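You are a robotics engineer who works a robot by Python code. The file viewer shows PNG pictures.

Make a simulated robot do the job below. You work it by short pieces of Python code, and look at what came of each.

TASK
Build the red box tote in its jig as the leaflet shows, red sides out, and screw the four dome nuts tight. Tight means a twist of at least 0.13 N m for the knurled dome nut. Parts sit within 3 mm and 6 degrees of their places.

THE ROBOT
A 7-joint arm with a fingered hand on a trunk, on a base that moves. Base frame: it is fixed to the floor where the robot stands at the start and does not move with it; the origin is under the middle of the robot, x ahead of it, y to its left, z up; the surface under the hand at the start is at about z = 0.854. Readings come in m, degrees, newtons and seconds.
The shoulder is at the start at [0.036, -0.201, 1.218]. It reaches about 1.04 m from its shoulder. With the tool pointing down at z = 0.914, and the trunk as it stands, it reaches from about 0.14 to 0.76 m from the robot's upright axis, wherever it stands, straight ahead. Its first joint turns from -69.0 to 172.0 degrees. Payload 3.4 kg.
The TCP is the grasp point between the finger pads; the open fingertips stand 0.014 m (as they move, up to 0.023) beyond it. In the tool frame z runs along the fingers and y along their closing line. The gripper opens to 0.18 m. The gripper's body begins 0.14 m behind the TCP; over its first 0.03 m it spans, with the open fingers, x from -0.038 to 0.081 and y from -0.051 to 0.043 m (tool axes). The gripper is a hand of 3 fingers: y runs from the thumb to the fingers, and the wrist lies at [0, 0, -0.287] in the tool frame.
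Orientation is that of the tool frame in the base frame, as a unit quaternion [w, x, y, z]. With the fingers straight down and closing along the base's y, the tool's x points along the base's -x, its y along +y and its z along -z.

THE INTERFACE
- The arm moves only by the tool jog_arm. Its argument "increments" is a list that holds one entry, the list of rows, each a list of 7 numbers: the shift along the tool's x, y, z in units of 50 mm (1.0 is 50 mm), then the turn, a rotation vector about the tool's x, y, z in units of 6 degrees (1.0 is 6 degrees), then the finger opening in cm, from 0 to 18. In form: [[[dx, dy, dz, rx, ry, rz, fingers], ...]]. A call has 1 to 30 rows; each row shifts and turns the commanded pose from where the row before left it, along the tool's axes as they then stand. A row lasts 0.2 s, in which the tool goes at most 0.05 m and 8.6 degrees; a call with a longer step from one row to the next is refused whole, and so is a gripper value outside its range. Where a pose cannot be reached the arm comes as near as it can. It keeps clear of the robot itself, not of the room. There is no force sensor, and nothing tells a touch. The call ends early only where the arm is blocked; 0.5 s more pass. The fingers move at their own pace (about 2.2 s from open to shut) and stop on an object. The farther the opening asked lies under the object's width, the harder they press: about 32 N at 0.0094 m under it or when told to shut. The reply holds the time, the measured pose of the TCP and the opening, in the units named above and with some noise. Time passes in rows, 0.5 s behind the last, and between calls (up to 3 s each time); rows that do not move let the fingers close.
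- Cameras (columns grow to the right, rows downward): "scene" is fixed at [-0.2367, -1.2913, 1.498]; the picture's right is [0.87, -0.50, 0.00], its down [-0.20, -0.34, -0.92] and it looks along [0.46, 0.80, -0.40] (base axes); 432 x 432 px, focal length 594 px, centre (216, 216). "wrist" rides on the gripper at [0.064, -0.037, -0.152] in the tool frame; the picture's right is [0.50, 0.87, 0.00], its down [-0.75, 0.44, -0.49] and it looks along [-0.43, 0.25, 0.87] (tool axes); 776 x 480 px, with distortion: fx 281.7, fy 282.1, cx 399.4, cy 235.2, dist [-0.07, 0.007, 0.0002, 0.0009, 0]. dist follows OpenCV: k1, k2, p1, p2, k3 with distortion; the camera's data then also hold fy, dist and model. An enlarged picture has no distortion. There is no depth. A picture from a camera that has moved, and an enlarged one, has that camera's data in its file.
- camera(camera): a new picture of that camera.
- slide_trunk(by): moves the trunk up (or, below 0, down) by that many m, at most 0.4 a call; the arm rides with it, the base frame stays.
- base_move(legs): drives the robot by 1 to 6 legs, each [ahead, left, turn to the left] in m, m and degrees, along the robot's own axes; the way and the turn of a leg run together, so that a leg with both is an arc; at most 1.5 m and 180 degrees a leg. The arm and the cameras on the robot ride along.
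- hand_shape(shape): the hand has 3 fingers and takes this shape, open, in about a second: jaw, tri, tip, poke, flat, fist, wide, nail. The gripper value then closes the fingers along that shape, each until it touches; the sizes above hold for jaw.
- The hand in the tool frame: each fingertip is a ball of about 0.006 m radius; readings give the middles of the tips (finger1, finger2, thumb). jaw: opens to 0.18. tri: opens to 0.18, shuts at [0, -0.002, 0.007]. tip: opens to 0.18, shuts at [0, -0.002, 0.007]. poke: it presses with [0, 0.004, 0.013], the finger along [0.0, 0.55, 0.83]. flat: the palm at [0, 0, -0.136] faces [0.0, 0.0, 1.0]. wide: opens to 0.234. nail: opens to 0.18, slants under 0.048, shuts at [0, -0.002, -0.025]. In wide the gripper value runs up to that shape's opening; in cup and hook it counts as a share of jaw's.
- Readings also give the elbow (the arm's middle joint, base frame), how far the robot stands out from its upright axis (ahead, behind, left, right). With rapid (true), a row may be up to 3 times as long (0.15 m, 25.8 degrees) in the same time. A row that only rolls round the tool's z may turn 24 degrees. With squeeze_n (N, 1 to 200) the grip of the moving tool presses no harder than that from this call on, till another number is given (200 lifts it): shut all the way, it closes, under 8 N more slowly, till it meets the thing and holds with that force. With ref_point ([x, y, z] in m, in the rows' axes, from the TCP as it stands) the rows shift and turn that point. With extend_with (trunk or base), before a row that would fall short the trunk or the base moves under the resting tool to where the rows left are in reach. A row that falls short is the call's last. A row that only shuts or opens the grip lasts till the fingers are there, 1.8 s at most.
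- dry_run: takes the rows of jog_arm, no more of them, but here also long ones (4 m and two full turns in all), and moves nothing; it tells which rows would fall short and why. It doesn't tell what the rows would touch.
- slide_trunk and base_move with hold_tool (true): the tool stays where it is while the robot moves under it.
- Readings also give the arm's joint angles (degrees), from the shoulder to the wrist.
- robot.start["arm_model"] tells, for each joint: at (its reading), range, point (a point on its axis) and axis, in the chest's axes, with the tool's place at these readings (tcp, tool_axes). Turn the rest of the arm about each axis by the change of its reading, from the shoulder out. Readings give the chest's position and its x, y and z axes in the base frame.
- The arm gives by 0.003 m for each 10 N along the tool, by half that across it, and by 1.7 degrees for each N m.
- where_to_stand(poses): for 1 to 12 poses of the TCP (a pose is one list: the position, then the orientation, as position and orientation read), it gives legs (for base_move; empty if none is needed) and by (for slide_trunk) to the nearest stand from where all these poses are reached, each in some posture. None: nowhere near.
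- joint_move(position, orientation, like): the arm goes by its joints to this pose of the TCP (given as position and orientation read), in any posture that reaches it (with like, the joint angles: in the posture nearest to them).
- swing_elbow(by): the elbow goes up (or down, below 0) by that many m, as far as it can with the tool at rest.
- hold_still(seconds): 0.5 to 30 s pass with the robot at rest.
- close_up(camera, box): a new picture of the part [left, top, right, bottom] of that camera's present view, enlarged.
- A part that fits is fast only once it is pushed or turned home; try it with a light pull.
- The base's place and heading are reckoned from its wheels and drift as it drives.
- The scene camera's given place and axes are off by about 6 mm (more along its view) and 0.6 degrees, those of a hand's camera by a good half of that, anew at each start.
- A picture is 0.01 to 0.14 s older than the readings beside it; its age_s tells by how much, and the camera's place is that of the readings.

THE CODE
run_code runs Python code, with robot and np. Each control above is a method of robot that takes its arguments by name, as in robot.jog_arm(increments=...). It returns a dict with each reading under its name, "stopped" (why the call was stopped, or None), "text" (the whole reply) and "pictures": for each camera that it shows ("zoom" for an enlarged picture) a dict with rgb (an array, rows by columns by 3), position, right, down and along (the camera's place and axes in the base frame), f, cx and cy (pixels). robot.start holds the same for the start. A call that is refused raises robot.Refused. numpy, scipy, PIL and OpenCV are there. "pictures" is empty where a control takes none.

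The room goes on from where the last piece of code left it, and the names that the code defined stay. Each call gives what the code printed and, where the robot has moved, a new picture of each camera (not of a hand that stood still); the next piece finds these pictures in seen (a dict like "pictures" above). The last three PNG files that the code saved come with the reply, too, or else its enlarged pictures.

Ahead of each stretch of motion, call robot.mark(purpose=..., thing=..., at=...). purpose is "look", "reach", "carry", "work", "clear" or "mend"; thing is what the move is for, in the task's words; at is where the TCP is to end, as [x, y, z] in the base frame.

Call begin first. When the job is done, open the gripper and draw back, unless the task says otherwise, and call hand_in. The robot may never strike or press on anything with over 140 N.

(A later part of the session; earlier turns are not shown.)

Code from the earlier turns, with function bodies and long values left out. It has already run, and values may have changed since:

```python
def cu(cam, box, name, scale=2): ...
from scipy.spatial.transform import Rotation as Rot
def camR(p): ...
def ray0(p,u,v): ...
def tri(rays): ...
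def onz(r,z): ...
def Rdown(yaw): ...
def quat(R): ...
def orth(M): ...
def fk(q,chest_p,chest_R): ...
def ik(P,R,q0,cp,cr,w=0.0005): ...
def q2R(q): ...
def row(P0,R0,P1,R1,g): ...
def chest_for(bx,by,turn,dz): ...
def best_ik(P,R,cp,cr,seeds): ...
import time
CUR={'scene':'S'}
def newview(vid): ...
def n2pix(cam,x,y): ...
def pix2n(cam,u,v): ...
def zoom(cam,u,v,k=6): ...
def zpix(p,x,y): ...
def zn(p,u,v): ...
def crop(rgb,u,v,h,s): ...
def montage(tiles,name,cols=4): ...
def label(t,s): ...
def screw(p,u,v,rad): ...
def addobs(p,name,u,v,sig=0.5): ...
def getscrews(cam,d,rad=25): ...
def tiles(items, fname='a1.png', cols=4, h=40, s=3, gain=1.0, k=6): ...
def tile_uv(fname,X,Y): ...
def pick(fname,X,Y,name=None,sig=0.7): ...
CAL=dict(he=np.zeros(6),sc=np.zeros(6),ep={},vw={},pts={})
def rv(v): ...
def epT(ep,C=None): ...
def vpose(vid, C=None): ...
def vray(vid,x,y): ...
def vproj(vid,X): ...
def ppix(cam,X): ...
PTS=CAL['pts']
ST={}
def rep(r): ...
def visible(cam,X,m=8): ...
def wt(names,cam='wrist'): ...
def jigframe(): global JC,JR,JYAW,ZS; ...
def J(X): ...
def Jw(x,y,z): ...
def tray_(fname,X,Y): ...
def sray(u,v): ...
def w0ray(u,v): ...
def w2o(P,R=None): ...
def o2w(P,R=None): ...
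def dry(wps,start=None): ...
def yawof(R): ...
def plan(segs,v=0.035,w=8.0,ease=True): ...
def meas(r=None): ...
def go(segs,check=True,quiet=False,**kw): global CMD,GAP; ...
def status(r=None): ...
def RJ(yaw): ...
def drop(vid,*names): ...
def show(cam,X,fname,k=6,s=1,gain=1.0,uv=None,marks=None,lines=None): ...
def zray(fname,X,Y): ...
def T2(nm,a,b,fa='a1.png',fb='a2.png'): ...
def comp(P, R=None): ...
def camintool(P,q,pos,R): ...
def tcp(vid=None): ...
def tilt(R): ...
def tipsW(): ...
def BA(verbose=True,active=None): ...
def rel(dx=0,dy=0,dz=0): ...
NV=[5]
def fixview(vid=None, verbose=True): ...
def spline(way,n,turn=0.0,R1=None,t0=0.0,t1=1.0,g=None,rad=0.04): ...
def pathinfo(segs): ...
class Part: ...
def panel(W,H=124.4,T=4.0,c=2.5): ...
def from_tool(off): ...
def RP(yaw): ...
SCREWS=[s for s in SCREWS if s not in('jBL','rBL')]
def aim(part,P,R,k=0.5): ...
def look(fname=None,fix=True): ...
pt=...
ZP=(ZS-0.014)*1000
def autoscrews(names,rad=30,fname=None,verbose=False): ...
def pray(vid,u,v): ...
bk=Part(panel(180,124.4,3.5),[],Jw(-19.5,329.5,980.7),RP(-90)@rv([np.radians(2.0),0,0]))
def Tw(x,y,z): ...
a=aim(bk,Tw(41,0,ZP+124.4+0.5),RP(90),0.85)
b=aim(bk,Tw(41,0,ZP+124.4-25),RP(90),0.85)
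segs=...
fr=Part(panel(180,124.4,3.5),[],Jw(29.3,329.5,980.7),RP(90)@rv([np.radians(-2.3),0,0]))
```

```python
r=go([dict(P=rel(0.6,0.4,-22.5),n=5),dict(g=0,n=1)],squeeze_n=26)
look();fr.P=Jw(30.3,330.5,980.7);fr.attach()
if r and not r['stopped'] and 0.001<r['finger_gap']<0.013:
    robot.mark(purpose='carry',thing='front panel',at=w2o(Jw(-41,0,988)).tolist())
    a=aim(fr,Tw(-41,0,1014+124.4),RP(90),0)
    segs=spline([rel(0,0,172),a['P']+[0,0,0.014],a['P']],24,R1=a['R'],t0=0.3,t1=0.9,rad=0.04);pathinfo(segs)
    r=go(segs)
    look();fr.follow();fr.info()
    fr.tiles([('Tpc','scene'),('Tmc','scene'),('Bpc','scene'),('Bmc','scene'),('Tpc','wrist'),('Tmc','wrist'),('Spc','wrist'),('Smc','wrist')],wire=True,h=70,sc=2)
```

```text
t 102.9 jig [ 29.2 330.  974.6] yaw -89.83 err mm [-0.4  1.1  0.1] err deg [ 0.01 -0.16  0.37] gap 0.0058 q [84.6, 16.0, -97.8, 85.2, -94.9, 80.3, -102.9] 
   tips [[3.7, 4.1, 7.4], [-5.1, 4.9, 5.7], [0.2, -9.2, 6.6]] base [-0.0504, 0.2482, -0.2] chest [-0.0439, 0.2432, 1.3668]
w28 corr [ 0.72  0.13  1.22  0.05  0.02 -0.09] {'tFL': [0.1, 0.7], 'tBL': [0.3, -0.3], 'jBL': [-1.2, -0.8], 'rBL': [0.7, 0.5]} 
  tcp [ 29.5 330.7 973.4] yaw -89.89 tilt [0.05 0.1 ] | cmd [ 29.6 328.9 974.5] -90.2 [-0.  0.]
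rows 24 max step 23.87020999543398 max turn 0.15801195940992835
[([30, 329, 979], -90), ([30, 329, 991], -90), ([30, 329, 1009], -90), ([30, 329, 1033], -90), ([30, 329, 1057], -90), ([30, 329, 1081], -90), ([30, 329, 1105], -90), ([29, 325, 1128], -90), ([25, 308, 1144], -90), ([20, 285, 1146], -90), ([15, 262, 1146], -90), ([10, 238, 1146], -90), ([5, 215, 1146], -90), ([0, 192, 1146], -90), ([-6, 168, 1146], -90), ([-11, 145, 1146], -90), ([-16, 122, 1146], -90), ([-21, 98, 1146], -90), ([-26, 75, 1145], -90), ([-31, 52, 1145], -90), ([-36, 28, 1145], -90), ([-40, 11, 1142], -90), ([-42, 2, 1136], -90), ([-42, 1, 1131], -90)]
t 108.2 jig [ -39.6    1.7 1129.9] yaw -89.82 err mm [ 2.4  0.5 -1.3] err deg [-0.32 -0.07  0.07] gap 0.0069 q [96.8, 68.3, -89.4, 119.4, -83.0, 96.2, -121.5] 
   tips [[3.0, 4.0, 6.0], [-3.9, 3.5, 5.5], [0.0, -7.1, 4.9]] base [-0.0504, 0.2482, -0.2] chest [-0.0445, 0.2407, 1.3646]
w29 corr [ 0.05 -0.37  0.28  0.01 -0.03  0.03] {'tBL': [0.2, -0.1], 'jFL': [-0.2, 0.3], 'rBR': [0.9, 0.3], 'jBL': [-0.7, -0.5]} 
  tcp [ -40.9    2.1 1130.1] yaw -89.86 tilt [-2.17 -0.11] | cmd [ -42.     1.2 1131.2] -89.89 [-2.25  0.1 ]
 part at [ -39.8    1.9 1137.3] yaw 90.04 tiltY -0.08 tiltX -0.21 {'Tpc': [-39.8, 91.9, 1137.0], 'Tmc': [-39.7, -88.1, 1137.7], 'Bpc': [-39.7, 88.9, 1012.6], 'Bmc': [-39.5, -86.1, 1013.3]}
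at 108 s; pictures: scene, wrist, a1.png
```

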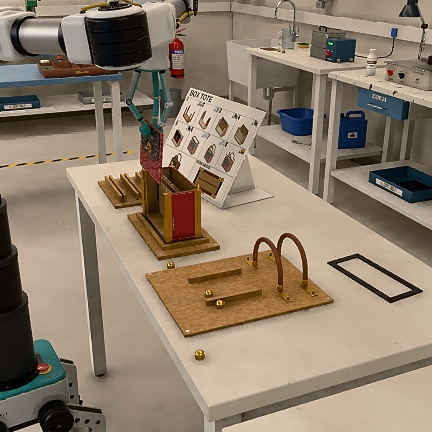

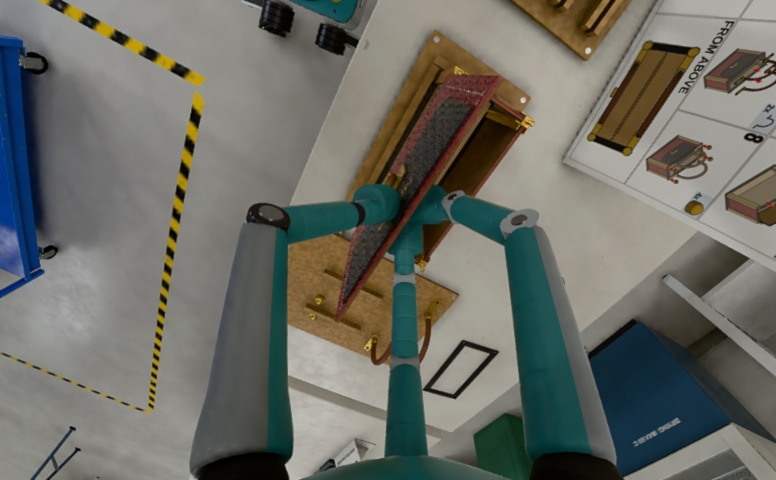

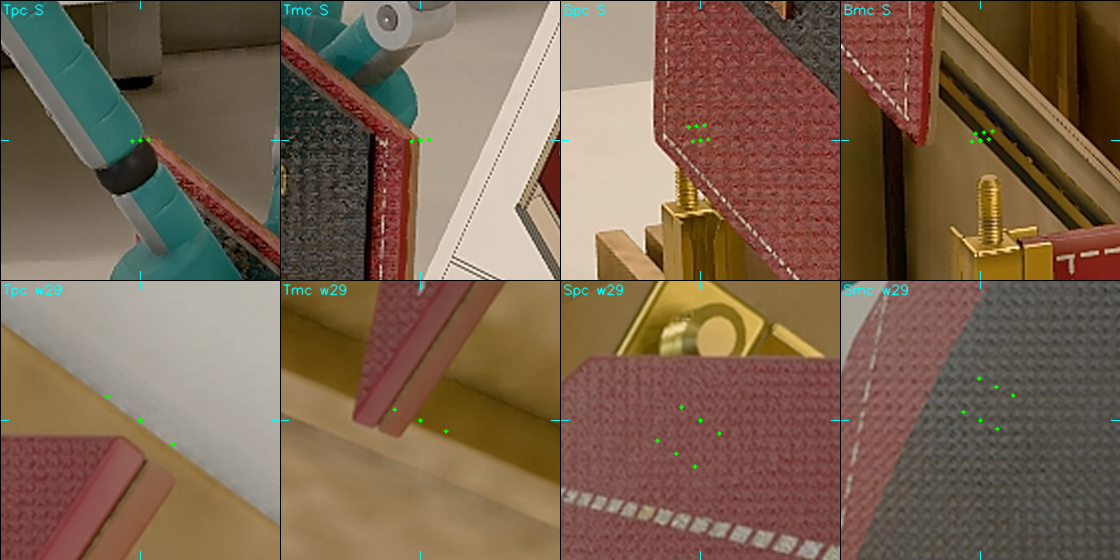

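```python
fr.obs=[]
for xy,k,sg in [((410,142),'Tmc',1),((657,138),'Bpi',1.5),((921,146),'Bmc',1.5),((147,459),'Tpc',1),((378,428),'Tmc',1),((588,358),'Spi',1.5)]: fr.pick('a1.png',*xy,k,sg)
fr.fit();fr.attach();print(fr.Pi*1000,np.degrees(Rot.from_matrix(fr.Ri@np.diag([1.,-1,-1])).as_rotvec()))
print('stud FL',J(onz(tray_('a1.png',708,342),ZS)))
r=go([dict(**aim(fr,Tw(-41,0,ZP+124.4+3),RP(90),0.7),n=6)])
look();fr.follow();fr.info()
fr.tiles([('Tmc','scene'),('Bpc','scene'),('Bmc','scene'),('Tpc','wrist'),('Tmc','wrist'),('Spc','wrist')],wire=True,h=53,sc=3,cols=3)
```

```text
fit [('S', 'Tmc', [0.3, -1.7]), ('S', 'Bpi', [-0.4, 0.9]), ('S', 'Bmc', [1.5, -0.7]), ('w29', 'Tpc', [-0.1, 0.4]), ('w29', 'Tmc', [-0.2, -0.6]), ('w29', 'Spi', [0.0, -0.6])] 
 moved [-0.6 -1.1  0.8] [ 0.08  4.27 -1.03] sd [0.08 0.09 0.17 0.1  0.11 0.06]
 part at [ -40.4    0.7 1138.2] yaw 89.02 tiltY 4.20 tiltX -0.09 {'Tpc': [-38.9, 90.7, 1137.9], 'Tmc': [-41.9, -89.3, 1138.4], 'Bpc': [-48.0, 88.0, 1013.8], 'Bmc': [-51.0, -87.0, 1014.3]}
[-1.3671  0.1751 -8.0642] [2.0256 0.0004 1.1209]
stud FL [ -41.4074   96.562  1008.9217]
t 109.9 jig [ -40.9    2.8 1115.4] yaw -88.76 err mm [0.8 1.  0.4] err deg [0.3  0.05 0.14] gap 0.0069 q [95.4, 70.4, -89.4, 123.2, -87.1, 92.5, -121.2] 
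   tips [[3.0, 4.0, 6.0], [-3.9, 3.5, 5.5], [0.0, -7.1, 4.9]] base [-0.0503, 0.2482, -0.2] chest [-0.0447, 0.2407, 1.3646]
tFL area ratio 0.08 dropped; w30 corr [-0.56  0.09 -0.05  0.06  0.02  0.01] {'tBL': [0.1, -0.0], 'tBR': [0.1, -0.1], 'jFL': [-0.3, -0.0], 'rBR': [0.7, 0.5], 'jBL': [-0.6, -0.4]} 
  tcp [ -40.9    2.5 1114.2] yaw -88.73 tilt [1.86 0.54] | cmd [ -41.6    1.8 1115. ] -88.9 [1.97 0.17]
 part at [ -41.     1.  1122.2] yaw 90.15 tiltY 0.17 tiltX 0.51 {'Tpc': [-41.2, 91.0, 1123.0], 'Tmc': [-40.7, -89.0, 1121.4], 'Bpc': [-41.5, 89.6, 998.6], 'Bmc': [-41.1, -85.4, 997.1]}
at 110 s; pictures: scene, wrist, a1.png
```

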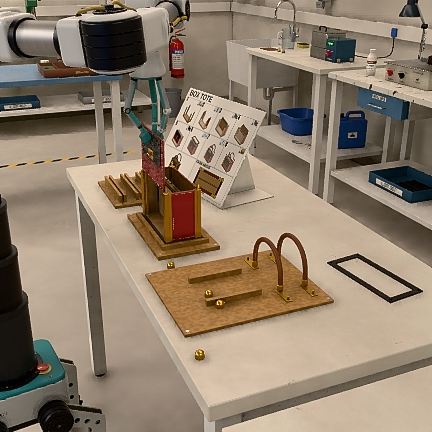

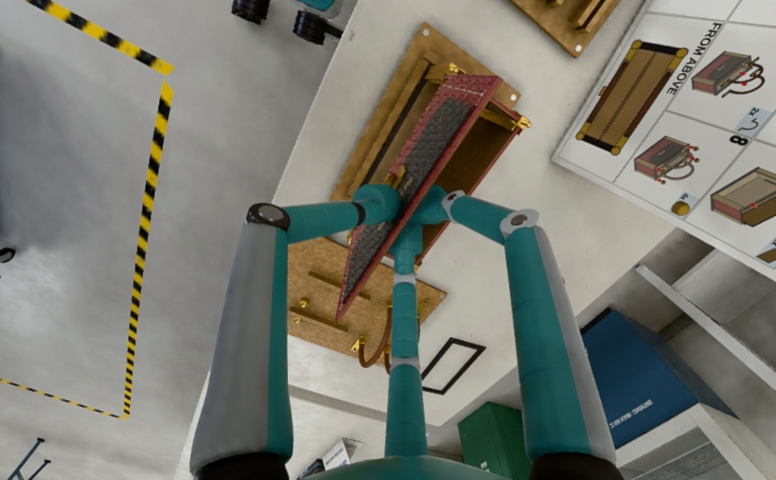

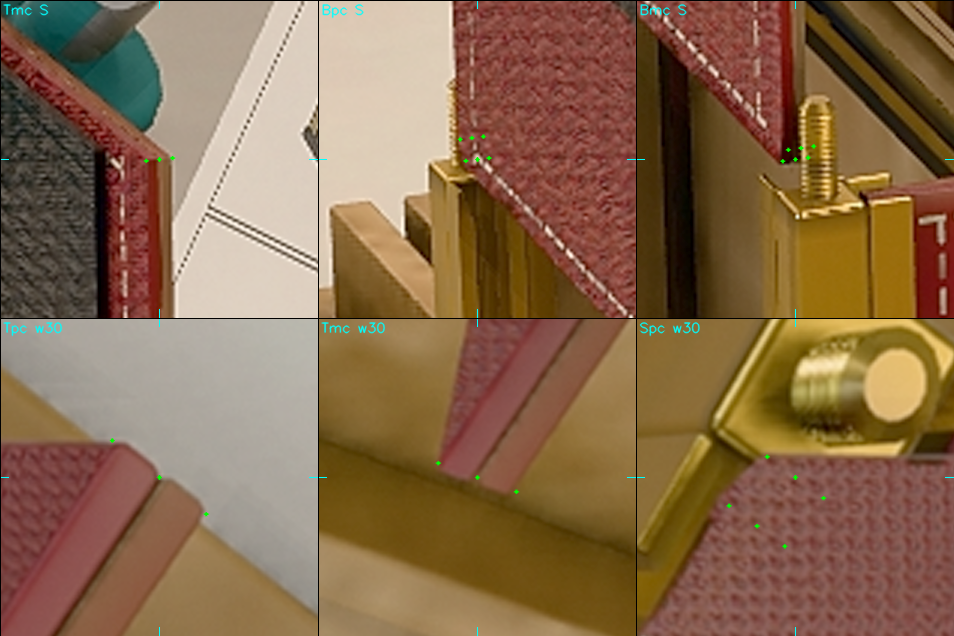

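```python
TO=np.array([-0.1,0.8,0])
a=aim(fr,Tw(-40.8,0,ZP+124.4+0.5),RP(90),0.7);b=aim(fr,Tw(-40.8,0,ZP+124.4-25),RP(90),0.7)
r=go([dict(**a,n=2,ease=False),dict(**b,n=6)])
look();fr.follow();fr.info()
fr.tiles([('Tmc','scene'),('Bpc','scene'),('Bmc','scene'),('Tpc','wrist'),('Tmc','wrist'),('Spc','wrist')],wire=True,h=53,sc=3,cols=3)
```

```text
t 112.1 jig [ -40.3    1.6 1086.4] yaw -88.77 err mm [ 1.  -0.1 -0.4] err deg [0.14 0.07 0.23] gap 0.0069 q [92.5, 70.2, -90.7, 123.7, -90.6, 90.1, -120.6] 
   tips [[3.0, 4.0, 6.0], [-3.9, 3.5, 5.5], [0.0, -7.1, 4.9]] base [-0.0503, 0.2482, -0.2] chest [-0.0446, 0.2407, 1.3646]
w31 corr [ 0.18  0.4  -0.81  0.07 -0.    0.06] {'tBL': [0.0, -0.4], 'tBR': [0.3, 0.1], 'jFL': [-0.2, 0.1], 'rBR': [0.6, 0.6], 'jBL': [-0.6, -0.6]} 
  tcp [ -41.2    2.4 1085.7] yaw -88.76 tilt [ 2.12 -0.03] | cmd [ -41.3    1.7 1086.8] -89.0 [ 2.1  -0.24]
 part at [ -41.3    1.  1093.8] yaw 90.12 tiltY -0.10 tiltX -0.05 {'Tpc': [-41.5, 91.0, 1093.7], 'Tmc': [-41.1, -89.0, 1093.9], 'Bpc': [-41.2, 88.4, 969.3], 'Bmc': [-40.9, -86.6, 969.5]}
at 112 s; pictures: scene, wrist, a1.png
```

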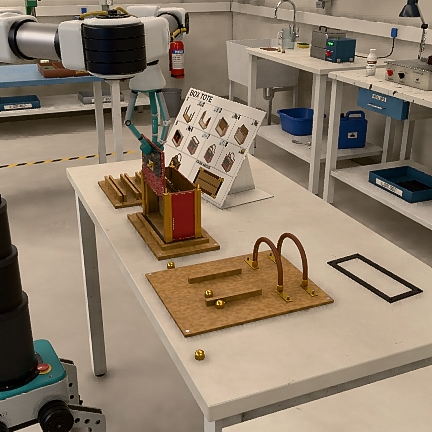

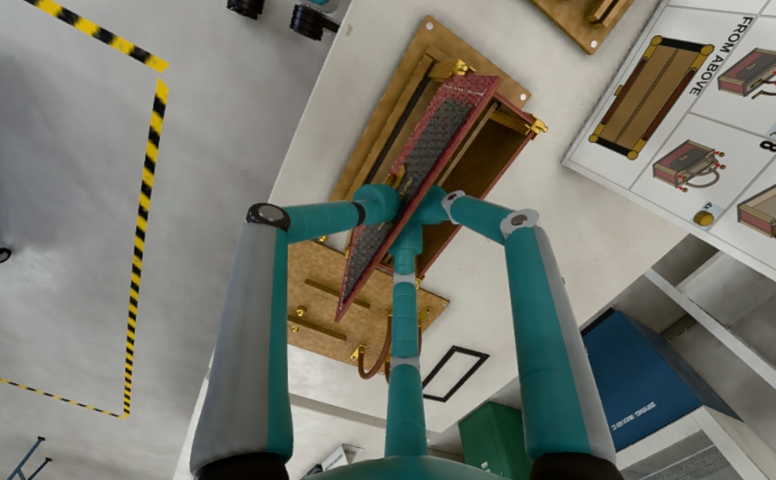

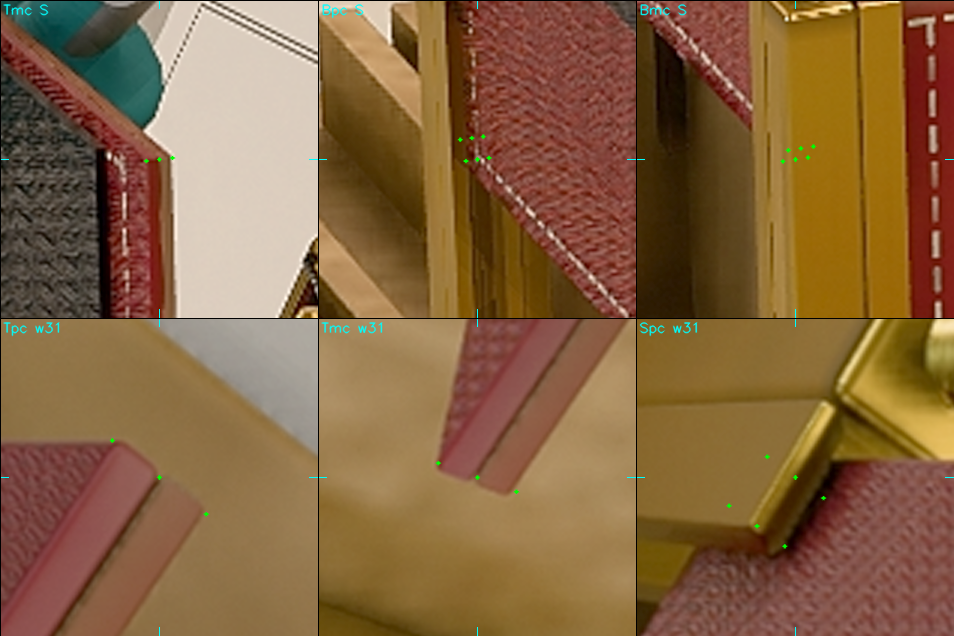

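```python
r=go([dict(**aim(fr,Tw(-40.9,0,994.0),RP(90),0.8),v=0.011)])
look();fr.follow();fr.info()
fr.tiles([('Tmc','scene'),('Tpc','scene'),('Tpc','wrist'),('Tmc','wrist')],wire=True,h=47,sc=3,cols=4)
show('scene',Jw(0,0,935),'a2.png',k=4,s=2,gain=1.3)
for n in('fFL','fFR','fBL','fBR'): print(n,PTS[n],J(PTS[n]))
```

```text
t 114.8 jig [-40.5   0.4 986.9] yaw -88.77 err mm [ 0.6 -1.2  0.1] err deg [ 0.05 -0.03  0.3 ] gap 0.007 q [82.9, 68.9, -96.2, 121.7, -101.3, 79.6, -120.1] 
   tips [[3.0, 4.0, 6.0], [-3.9, 3.5, 5.5], [0.0, -7.1, 4.9]] base [-0.0503, 0.2482, -0.2] chest [-0.0451, 0.2405, 1.368]
tBR area ratio 0.36 dropped; jBL area ratio 0.52 dropped; w32 corr [-0.26  0.13  0.36  0.04  0.05  0.01] {'tBL': [-0.1, -0.3], 'jFR': [0.1, 0.4], 'jFL': [-0.1, -0.2], 'rBR': [0.1, 0.1]} 
  tcp [-40.    2.1 986.5] yaw -88.73 tilt [ 2.02 -0.03] | cmd [-41.    1.6 986.8] -89.07 [ 2.01 -0.15]
 part at [-40.1   0.7 994.6] yaw 90.15 tiltY 0.01 tiltX -0.05 {'Tpc': [-40.3, 90.7, 994.5], 'Tmc': [-39.9, -89.3, 994.7], 'Bpc': [-40.3, 88.1, 870.1], 'Bmc': [-39.9, -86.9, 870.3]}
fFL [ 0.6188 -0.3556  0.8496] [ 291.0398 -308.0698  849.586 ]
fFR [ 0.6174 -0.5478  0.8496] [ 313.6908 -498.8672  849.6439]
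fBL [ 0.7008 -0.3563  0.8496] [ 372.4437 -298.4423  849.5963]
fBR [ 0.6993 -0.5484  0.8496] [ 394.9943 -489.2349  849.5897]
at 115 s; pictures: scene, wrist, a1.png, a2.png
```

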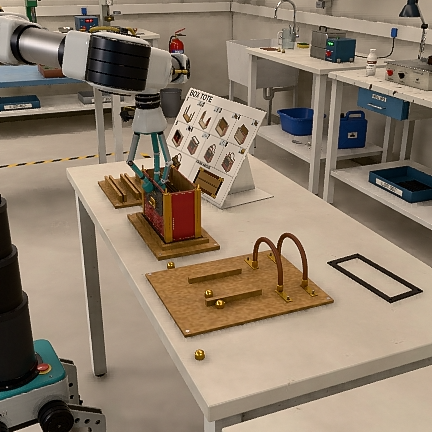

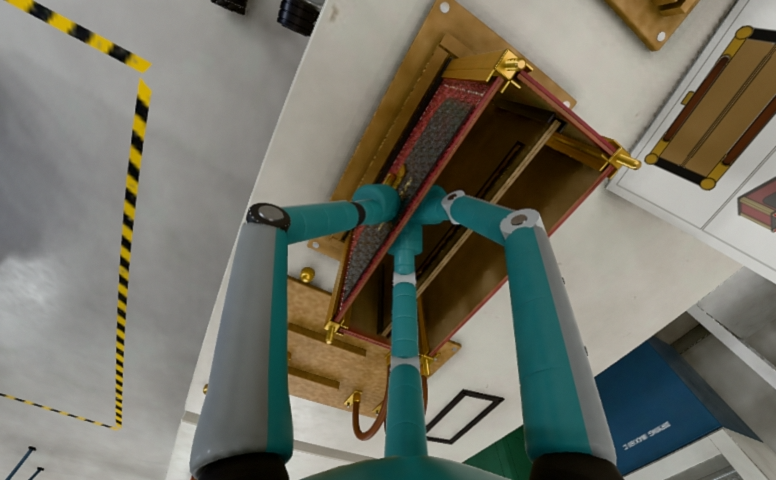

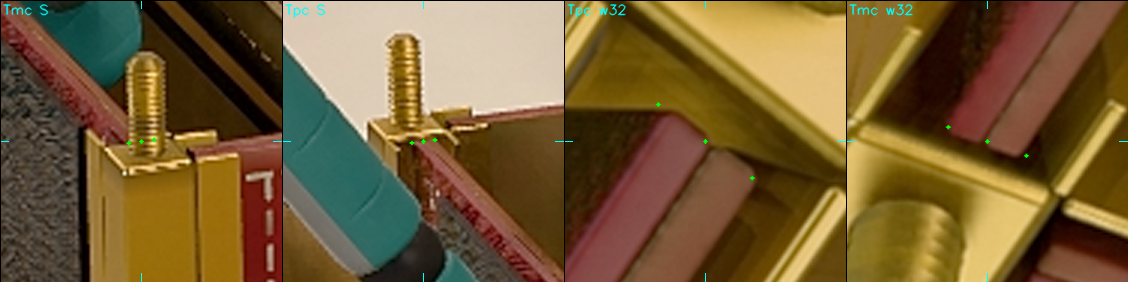

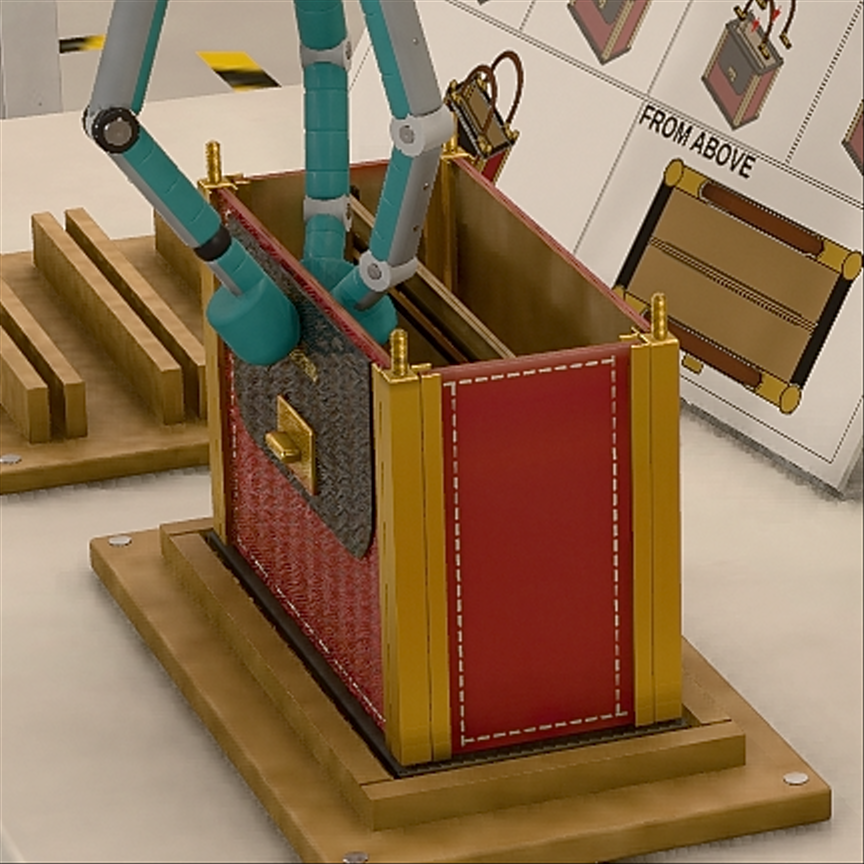

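```python
r=ST['last'];CPn=np.array(r['chest position'])-[-0.0503,0.2482,0];CRn=orth(np.array(r['chest axes']).T);print(CPn)
TB={'frame270':((0.618,-0.4517,0.83),269.6),'frame90':((0.618,-0.4517,0.83),89.6),'place270':((0.328,-0.008,0.99),263),'nutD':((0.16,-0.55,0.86),120),'nutA':((0.28,-0.185,0.86),120),'nutB':((0.29,-0.35,0.86),120),'handle2':((0.497,-0.36,0.94),263),'studFR':((0.316,-0.103,1.015),120),'studBL':((0.42,0.077,1.015),120),'studFL':((0.34,0.087,1.015),120),'hand hi':((0.33,-0.01,1.12),263)}
for (bx,by,dz) in [(0,-0.05,0),(0,-0.15,0),(0,-0.1,-0.07),(-0.02,-0.2,-0.04)]:
    cp,cr=CPn+[bx,by,dz],CRn;print(bx,by,dz)
    for k,(P,yaw) in TB.items():
        q,m,e=best_ik(np.array(P),Rdown(yaw),cp,cr,[np.array([70,50,-85,80,-100,70,np.clip(130-yaw,-160,160)])])
        print('  ',k,np.round(q),round(m),round(e,2),fk(q,cp,cr)[2])
```

```text
[ 0.0052 -0.0077  1.368 ]
0 -0.05 0
   frame270 [  70.   46.  -96.   52.  -90.   65. -172.] 0 7.08 [ 0.2932 -0.5081  1.2664]
   frame90 [ 64.  45. -83.  48. -96.  70.   3.] 45 0.0 [ 0.2887 -0.5031  1.2447]
   place270 [  87.   20. -101.  114.  -98.   81.  -78.] 30 0.0 [ 0.3944 -0.353   1.3399]
   nutD [  42.  108.  -96.  115. -101.   38.  -18.] 29 0.0 [-0.04   -0.6276  1.4325]
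   nutA [  66.   50. -101.  126. -121.   76.   51.] 18 0.0 [ 0.2662 -0.5273  1.2499]
   nutB [  65.   77. -101.  123. -116.   64.   22.] 21 0.0 [ 0.1256 -0.6202  1.3137]
   handle2 [  78.   62.  -94.   94.  -97.   75. -140.] 32 0.0 [ 0.2285 -0.5754  1.3213]
   studFR [  90.   36. -101.  126.  -97.   81.   60.] 18 0.0 [ 0.3522 -0.4533  1.3598]
   studBL [ 90.   8. -99.  90. -91.  81.  52.] 31 0.0 [ 0.4081 -0.2748  1.3604]
   studFL [ 90.   6. -99. 101. -92.  81.  66.] 29 0.0 [ 0.4087 -0.2585  1.359 ]
   hand hi [ 106.   21. -100.  116.  -79.   80.  -80.] 28 0.0 [ 0.382  -0.3589  1.4616]
0 -0.15 0
   frame270 [  72.   40.  -99.   56.  -90.   65. -163.] 9 0.0 [ 0.3192 -0.5775  1.2664]
   frame90 [ 66.  41. -86.  56. -99.  70.  17.] 45 0.0 [ 0.3087 -0.5786  1.242 ]
   place270 [ 86.   5. -99. 101. -96.  81. -76.] 28 0.0 [ 0.4073 -0.3512  1.3338]
   nutD [  55.  102. -104.  129. -119.   49.    7.] 15 0.0 [-0.0236 -0.7346  1.3923]
   nutA [  67.   32. -102.  120. -120.   80.   63.] 24 0.0 [ 0.3355 -0.5291  1.2273]
   nutB [  63.   62.  -98.  125. -120.   73.   39.] 19 0.0 [ 0.2076 -0.6761  1.2687]
   handle2 [  77.   51.  -93.   96. -100.   78. -127.] 37 0.0 [ 0.2809 -0.6326  1.3071]
   studFR [  91.   18. -101.  116.  -94.   80.   68.] 28 0.0 [ 0.3977 -0.4443  1.3668]
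   studBL [ 88.  -7. -98.  75. -90.  82.  51.] 16 0.0 [ 0.4009 -0.2761  1.3497]
   studFL [ 88.  -9. -98.  85. -92.  83.  64.] 14 0.0 [ 0.3977 -0.262   1.3486]
   hand hi [103.   5. -97. 103. -79.  82. -77.] 28 0.01 [ 0.4    -0.3572  1.4509]
0 -0.1 -0.07
   frame270 [  77.   47.  -96.   60.  -90.   72. -166.] 6 0.0 [ 0.2983 -0.5637  1.2296]
   frame90 [ 70.  47. -83.  60. -98.  77.  14.] 38 0.0 [ 0.2906 -0.5637  1.2041]
   place270 [  97.   12. -100.  110.  -87.   80.  -76.] 34 0.0 [ 0.4038 -0.3515  1.3369]
   nutD [  46.  115.  -90.  129. -103.   48.  -12.] 15 0.0 [-0.0743 -0.6641  1.3911]
   nutA [  77.   41. -103.  129. -112.   80.   61.] 15 0.0 [ 0.3232 -0.5319  1.2208]
   nutB [  73.   74.  -98.  131. -111.   75.   30.] 13 0.0 [ 0.153  -0.6626  1.2523]
   handle2 [  91.   58. -101.   98.  -91.   79. -133.] 36 0.0 [ 0.2533 -0.6118  1.2946]
   studFR [ 101.   27. -101.  122.  -85.   80.   64.] 22 0.0 [ 0.374  -0.4503  1.3601]
   studBL [ 98.   1. -99.  84. -81.  82.  52.] 24 0.0 [ 0.4053 -0.277   1.3449]
   studFL [ 99.  -1. -98.  94. -82.  81.  65.] 22 0.0 [ 0.4031 -0.2609  1.3509]
   hand hi [113.  14. -96. 108. -69.  83. -81.] 32 0.01 [ 0.3766 -0.3625  1.4407]
-0.02 -0.2 -0.04
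   frame270 [  74.   36.  -96.   57.  -92.   71. -158.] 14 0.0 [ 0.3185 -0.6046  1.2367]
   frame90 [  69.   36.  -84.   57. -100.   75.   21.] 40 0.0 [ 0.3107 -0.6051  1.214 ]
   place270 [ 91.  -2. -98.  92. -90.  82. -79.] 21 0.0 [ 0.3862 -0.3564  1.3274]
   nutD [  47.   99.  -89.  136. -118.   58.   16.] 8 0.0 [-0.0172 -0.7872  1.3476]
   nutA [  74.   24. -102.  116. -112.   80.   66.] 28 0.0 [ 0.3517 -0.5273  1.2203]
   nutB [  70.   53.  -99.  125. -114.   77.   46.] 19 0.0 [ 0.2406 -0.6922  1.2373]
   handle2 [  84.   44.  -96.   94.  -95.   80. -123.] 35 0.0 [ 0.2977 -0.6487  1.2923]
   studFR [  96.   11. -100.  108.  -87.   80.   66.] 34 0.0 [ 0.3847 -0.448   1.3618]
   studBL [ 93. -15. -99.  62. -83.  83.  46.] 8 0.0 [ 0.3667 -0.2737  1.341 ]
   studFL [ 93. -16. -97.  73. -85.  83.  58.] 7 0.0 [ 0.3641 -0.2667  1.343 ]
   hand hi [110.  -1. -98.  92. -71.  81. -83.] 22 0.0 [ 0.3666 -0.3624  1.4516]
at 115 s; pictures: none, as the robot has not moved
```

```python
robot.mark(purpose='clear',thing='front panel',at=w2o(rel(0,0,75)).tolist())
r=go([dict(g=2.4,n=1),dict(P=rel(0,0,75),R=RJ(270),v=0.022)],quiet=True)
robot.mark(purpose='reach',thing='top frame',at=[0.618,-0.452,0.83])
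r=robot.hand_shape(shape='nail');rep(r);GAP=18.0
r=robot.base_move(legs=[[0.05,-0.39,0]]);rep(r)
EPOCH=2;CAL['ep'][2]=np.zeros(3)
CMD=[np.array(r['position']),q2R(r['orientation'])]
NV[0]+=1;newview('w%d'%NV[0])
autoscrews(SCREWS,60,'a1.png',verbose=True)
tiles(wt(['p1L','p1R','p2L','p2R','fFL','fFR','fBL','fBR']),'a2.png',cols=4,h=60,s=2,gain=1.5)
```

```text
{'clock': 118.2, 'position': [0.3295, -0.0094, 1.0615], 'orientation': [-0.001, 0.748, 0.664, -0.001], 'finger_gap': 0.1792, 'joint angles': [90.9, 69.4, -93.6, 121.6, -91.5, 87.7, -120.9], 'robot x, y, heading': [-0.0503, 0.2482, -0.2], 'stopped': None} tips [[0.0828, 0.0483, 0.0086], [-0.0835, 0.048, 0.0081], [-0.0002, -0.0959, 0.0066]] chest [-0.0445, 0.2406, 1.367]
{'clock': 121.4, 'position': [0.3773, -0.3992, 1.0617], 'orientation': [-0.001, 0.75, 0.662, 0.002], 'finger_gap': 0.1793, 'joint angles': [90.9, 69.7, -93.5, 121.8, -91.4, 87.5, -121.0], 'robot x, y, heading': [-0.0012, -0.1428, -0.3], 'stopped': None} tips [[0.0828, 0.0483, 0.0086], [-0.0829, 0.0477, 0.0073], [-0.0002, -0.0959, 0.0066]] chest [0.004, -0.15, 1.3669]
tBL area ratio 0.89 ; tBR area ratio 0.91 ;
at 121 s; pictures: scene, wrist, a1.png, a2.png
```

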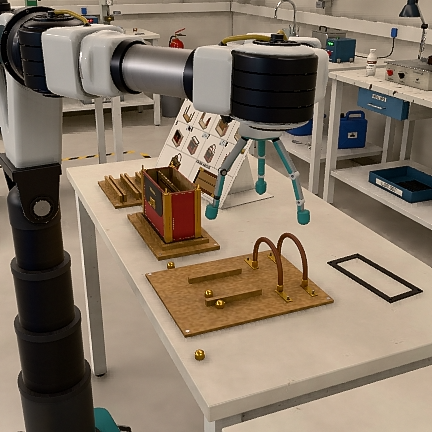

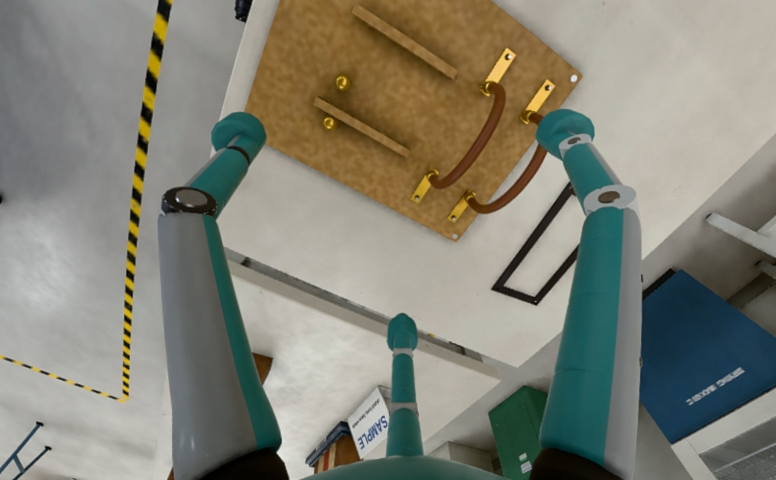

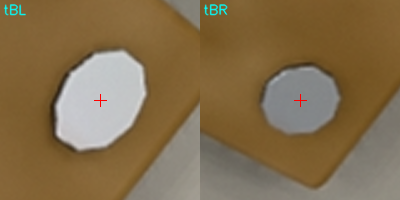

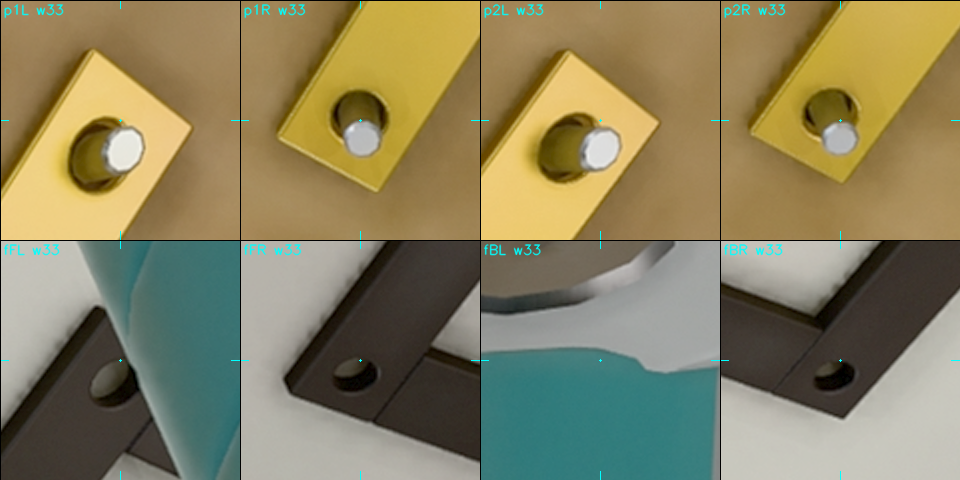

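```python
for xy in [(124,150),(362,140),(601,148),(840,139),(113,383),(355.5,375.5),(834,376)]: pick('a2.png',*xy,sig=1.0)
drop('w12','sBR','sFL','sBL');drop('w7','sFL')
t0=time.time();BA(1);print(time.time()-t0);fixview()
for n in('fFL','fFR','fBL','fBR','p1L','p1R','p2L','p2R'): print(n,PTS[n],J(PTS[n]).round(1))
tiles([('nB','wrist',(343,82)),('nC','wrist',(330,123))],'a1.png',cols=2,h=75,s=3)
tiles([('nA','scene',(171,264)),('nB','scene',(209,293)),('nC','scene',(220,304)),('nD','scene',(200,354))],'a2.png',cols=2,h=45,s=5)
show('scene',Jw(0,0,935),'a3.png',k=4,s=2,gain=1.3)
```

```text
rms 0.33 big []
he [-1.18  0.32 -1.72  0.19 -0.03  0.4 ] sd [0.15 0.48 0.82 0.02 0.03 0.05] | JC [ 0.3687 -0.0134  0.    ] -7.18 1.0091
ep 1 [-1.2979  1.9483  0.0283]
ep 2 [-2.6099  0.0145  0.2097]
w33 [-0.    0.   -0.25  0.   -0.01  0.  ]
10.945353984832764
w33 corr [-0.01 -0.   -0.25  0.   -0.01  0.  ] {'tBL': [-0.4, -0.0], 'tBR': [-0.2, 0.0], 'p1L': [0.1, -0.2], 'p1R': [0.1, -0.4], 'p2L': [-0.0, 0.5], 'p2R': [-0.0, 0.1], 'fFL': [1.2, 0.2], 'fFR': [-0.1, -0.2], 'fBR': [0.1, -0.1]} 
  tcp [  56.6 -380.1 1060.3] yaw -89.73 tilt [-0.   0.2] | cmd [  55.5 -380.5 1061.7] -89.75 [0.06 0.25]
fFL [ 0.6187 -0.3558  0.8498] [ 290.8 -308.5  849.8]
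fFR [ 0.6173 -0.5478  0.8498] [ 313.4 -499.1  849.8]
fBL [ 0.7007 -0.3564  0.8498] [ 372.3 -298.9  849.8]
fBR [ 0.6993 -0.5484  0.8498] [ 394.8 -489.5  849.8]
p1L [ 0.4487 -0.2592  0.8639] [ 110.1 -233.9  863.9]
p1R [ 0.4247 -0.4497  0.8639] [ 110.1 -425.9  863.9]
p2L [ 0.5082 -0.2667  0.8639] [ 170.1 -233.9  863.9]
p2R [ 0.4842 -0.4571  0.8639] [ 170.1 -425.9  863.9]
at 121 s; pictures: a1.png, a2.png, a3.png
```

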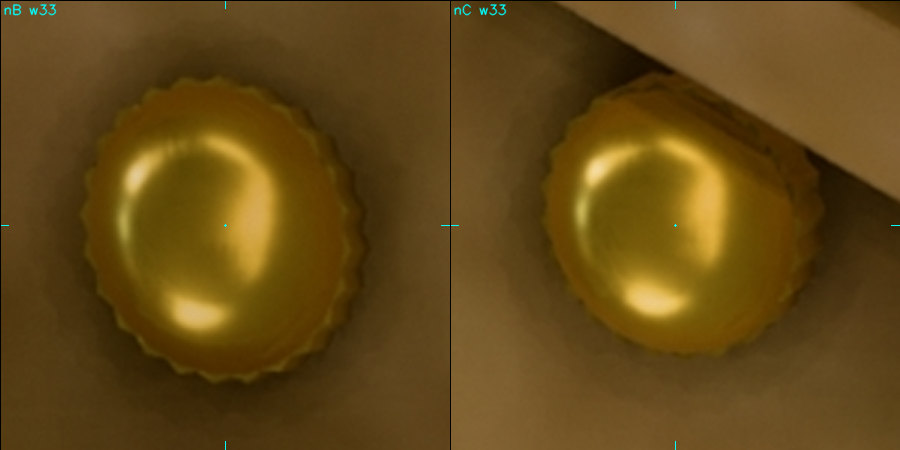

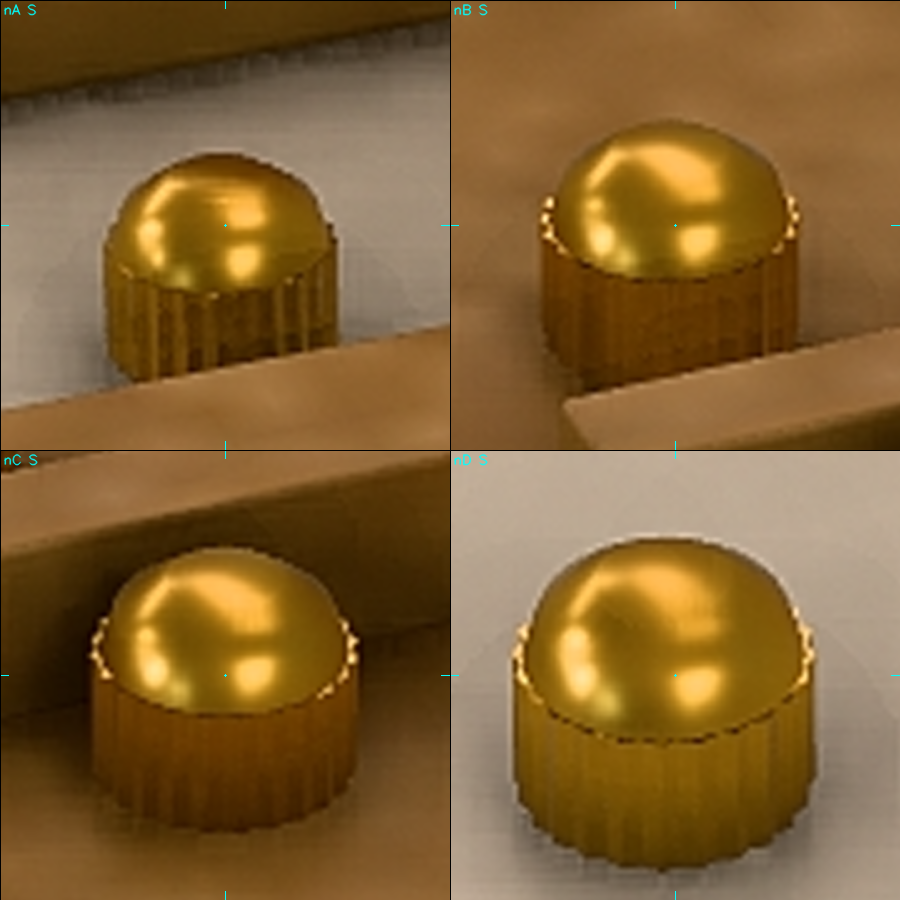

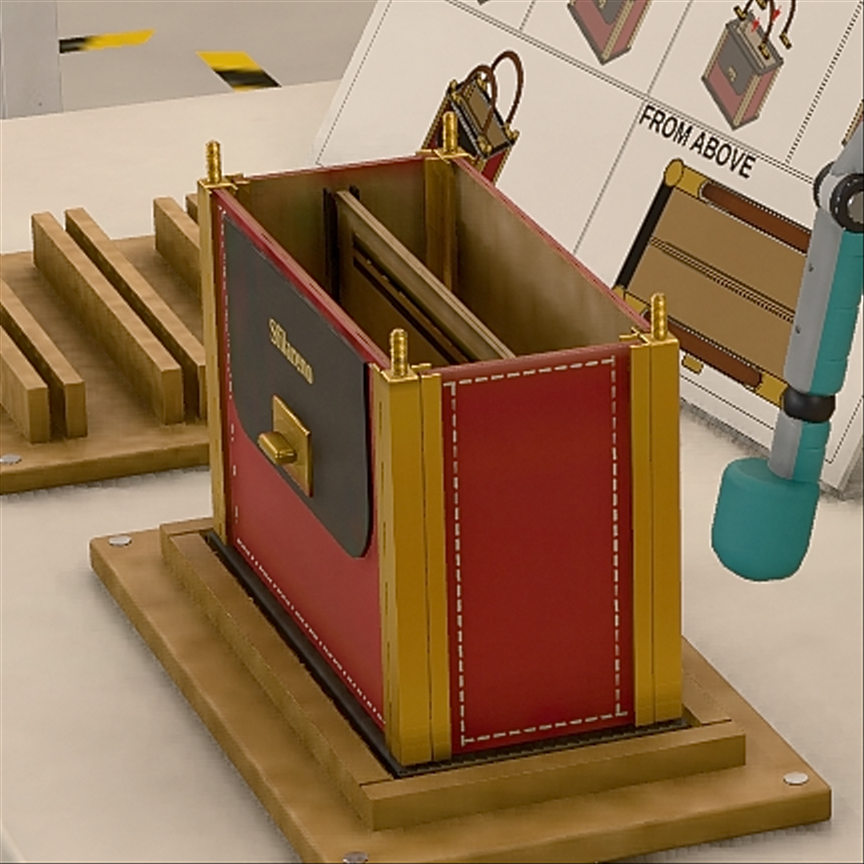

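```python
NUT={}
for n,xy in {'A':(221,243),'B':(670,219),'C':(225,648),'D':(664,660)}.items(): NUT[n]=[tray_('a2.png',*xy)]
NUT['B'].append(tray_('a1.png',215,230));NUT['C'].append(tray_('a1.png',674,213))
for n in 'BC': print(n,J(tri(NUT[n])[0]).round(1),tri(NUT[n])[1])
for n in 'AD': print(n,J(onz(NUT[n][0],0.8552)).round(1))
FB=(PTS['fFL']+PTS['fFR'])/2;d=PTS['fFL']-PTS['fFR']+PTS['fBL']-PTS['fBR'];FYAW=np.degrees(np.arctan2(d[1],d[0]))-90;print(FB,FYAW)
segs=spline([[FB[0]-0.01,FB[1],1.03],[FB[0],FB[1],0.885]],18,R1=Rdown(270+FYAW),rad=0.06,g=2.4);pathinfo(segs)
r=go(segs)
look()
show('scene',FB+[0,0,0.04],'a1.png',k=6,s=2,gain=1.3,marks=tipsW()+[tcp()[0]])
show('wrist',None,'a2.png',k=3,s=1.5,gain=1.3,uv=(400,235),marks=tipsW())
```

```text
B [ -35.4 -348.3  862.9] [5.2402394907566165e-05, 5.240239490753007e-05]
C [ -30.  -394.5  862.8] [0.00019235116332178953, 0.00019235116332183636]
A [ -63.1 -184.5  855.2]
D [-125.8 -526.2  855.2]
[ 0.618  -0.4518  0.8498] -0.4327926088121927
rows 18 max step 24.660952306323324 max turn 0.36083607301519055
[([60, -381, 1061], -89), ([72, -382, 1059], -89), ([91, -384, 1057], -89), ([115, -387, 1054], -88), ([140, -389, 1050], -88), ([164, -392, 1047], -88), ([188, -394, 1044], -87), ([212, -397, 1041], -87), ([237, -399, 1037], -87), ([260, -402, 1030], -86), ([280, -404, 1016], -86), ([292, -404, 994], -85), ([296, -405, 970], -85), ([298, -404, 945], -85), ([300, -404, 921], -84), ([301, -404, 902], -84), ([302, -404, 890], -84), ([302, -404, 885], -83)]
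t 125.3 jig [ 301.9 -404.3  884.3] yaw -83.26 err mm [-0.3 -0.5 -0.7] err deg [-0.32 -0.04 -0.01] gap 0.0245 q [75.5, 44.2, -94.7, 62.4, -93.2, 71.9, -160.3] 
   tips [[15.1, 8.9, -24.9], [-15.2, 9.2, -24.6], [-0.3, -18.8, -25.1]] base [-0.0011, -0.1424, -0.3] chest [0.0055, -0.1489, 1.3658]
w34 corr [ 0.54 -0.46  0.01 -0.01 -0.01  0.01] {'tBR': [0.0, 0.1]} 
  tcp [ 303.1 -404.   883.2] yaw -83.16 tilt [ 0.04 -0.24] | cmd [ 302.1 -403.8  885. ] -83.26 [-0.  0.]
at 126 s; pictures: scene, wrist, a1.png, a2.png
```

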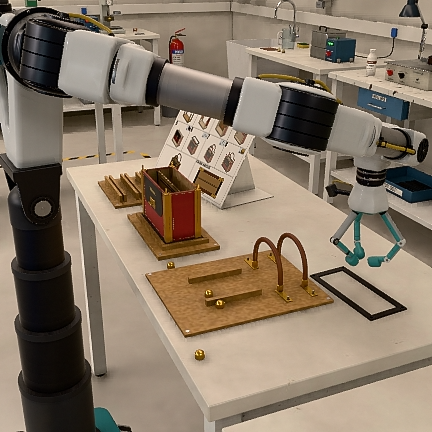

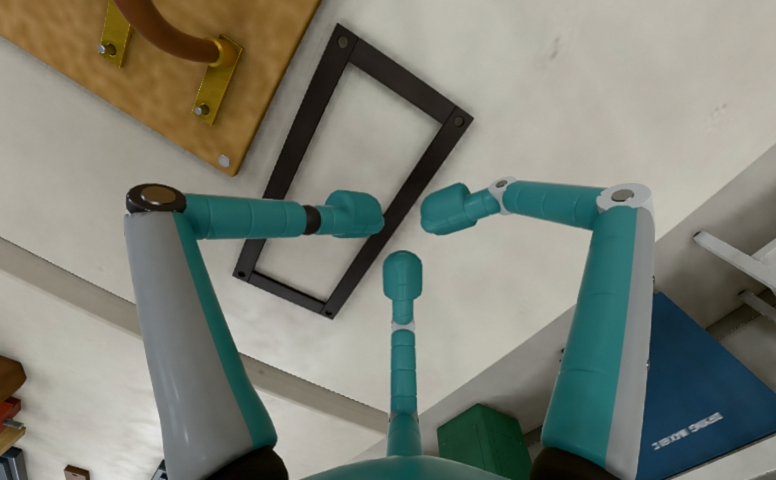

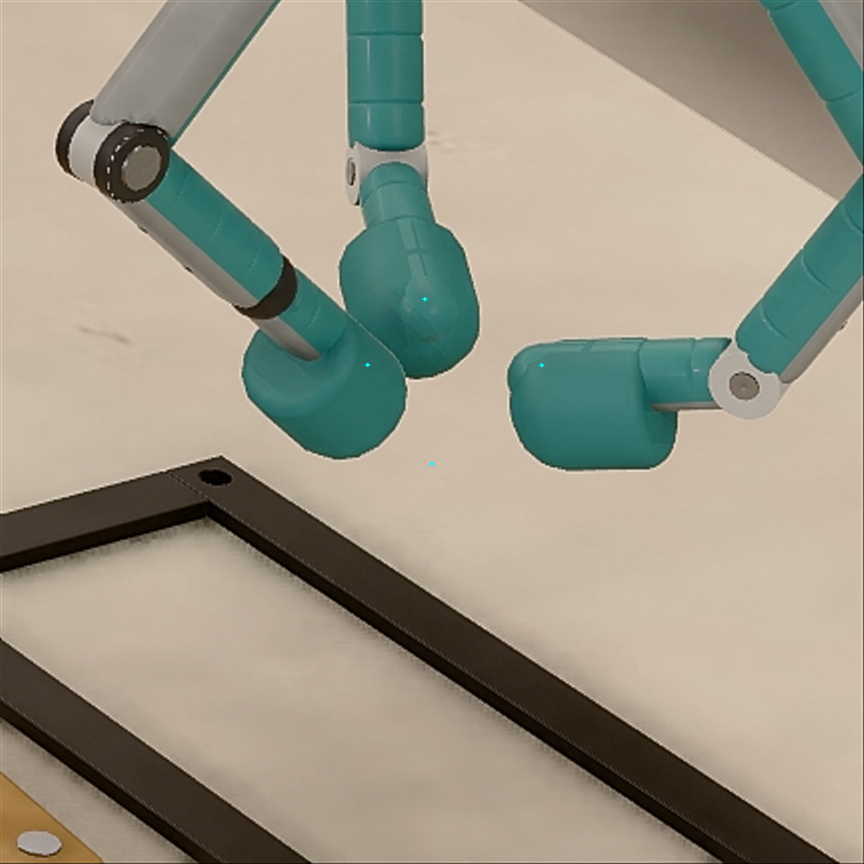

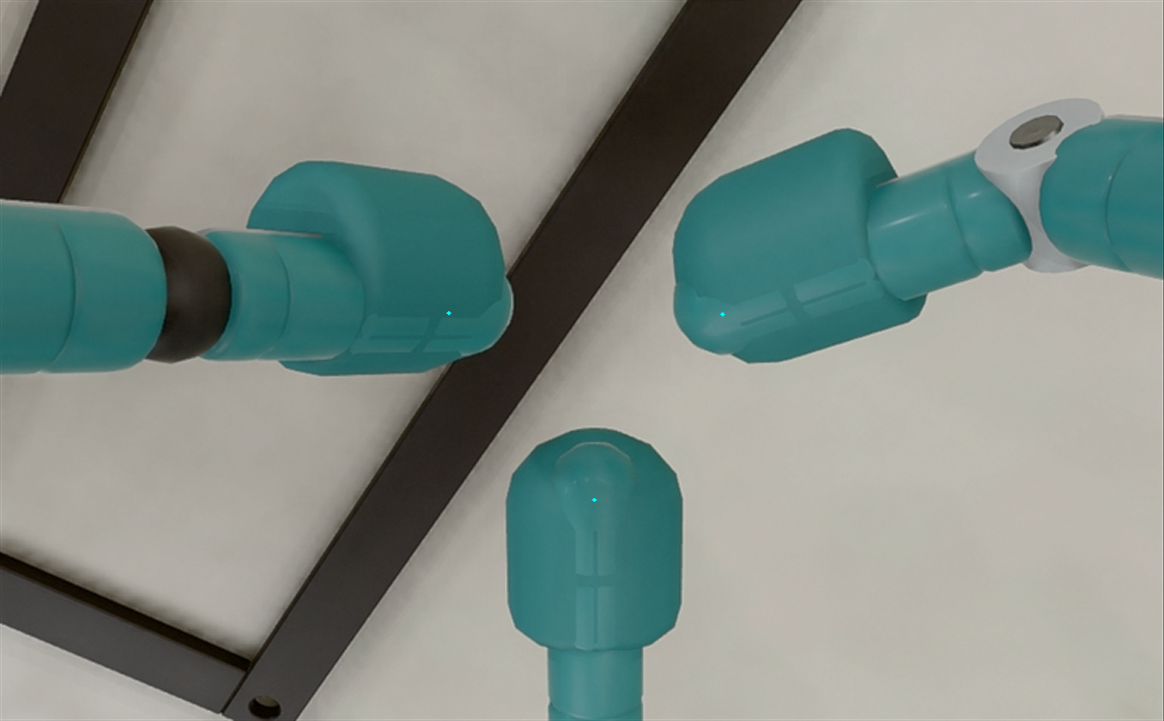

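```python
for n in ('fFL','fFR','fBL','fBR'):
    drop(CUR['wrist'],n)
tiles([('gFL','wrist',(343,42)),('gBL','wrist',(459,121)),('gFR','wrist',(241,273)),('gBR','wrist',(329,312)),('p1R','wrist',ppix('wrist',PTS['p1R'])),('p2R','wrist',ppix('wrist',PTS['p2R']))],'a1.png',cols=3,h=60,s=2.5,gain=1.6)
tiles([('gFL','scene',(314.5,275)),('gBL','scene',(342,268)),('gFR','scene',(371,316)),('gBR','scene',(402,307))],'a2.png',cols=4,h=40,s=3,gain=1.6)
show('wrist',None,'a3.png',k=6,s=1.5,gain=1.5,uv=(402,235))
```

```text
at 126 s; pictures: a1.png, a2.png, a3.png
```

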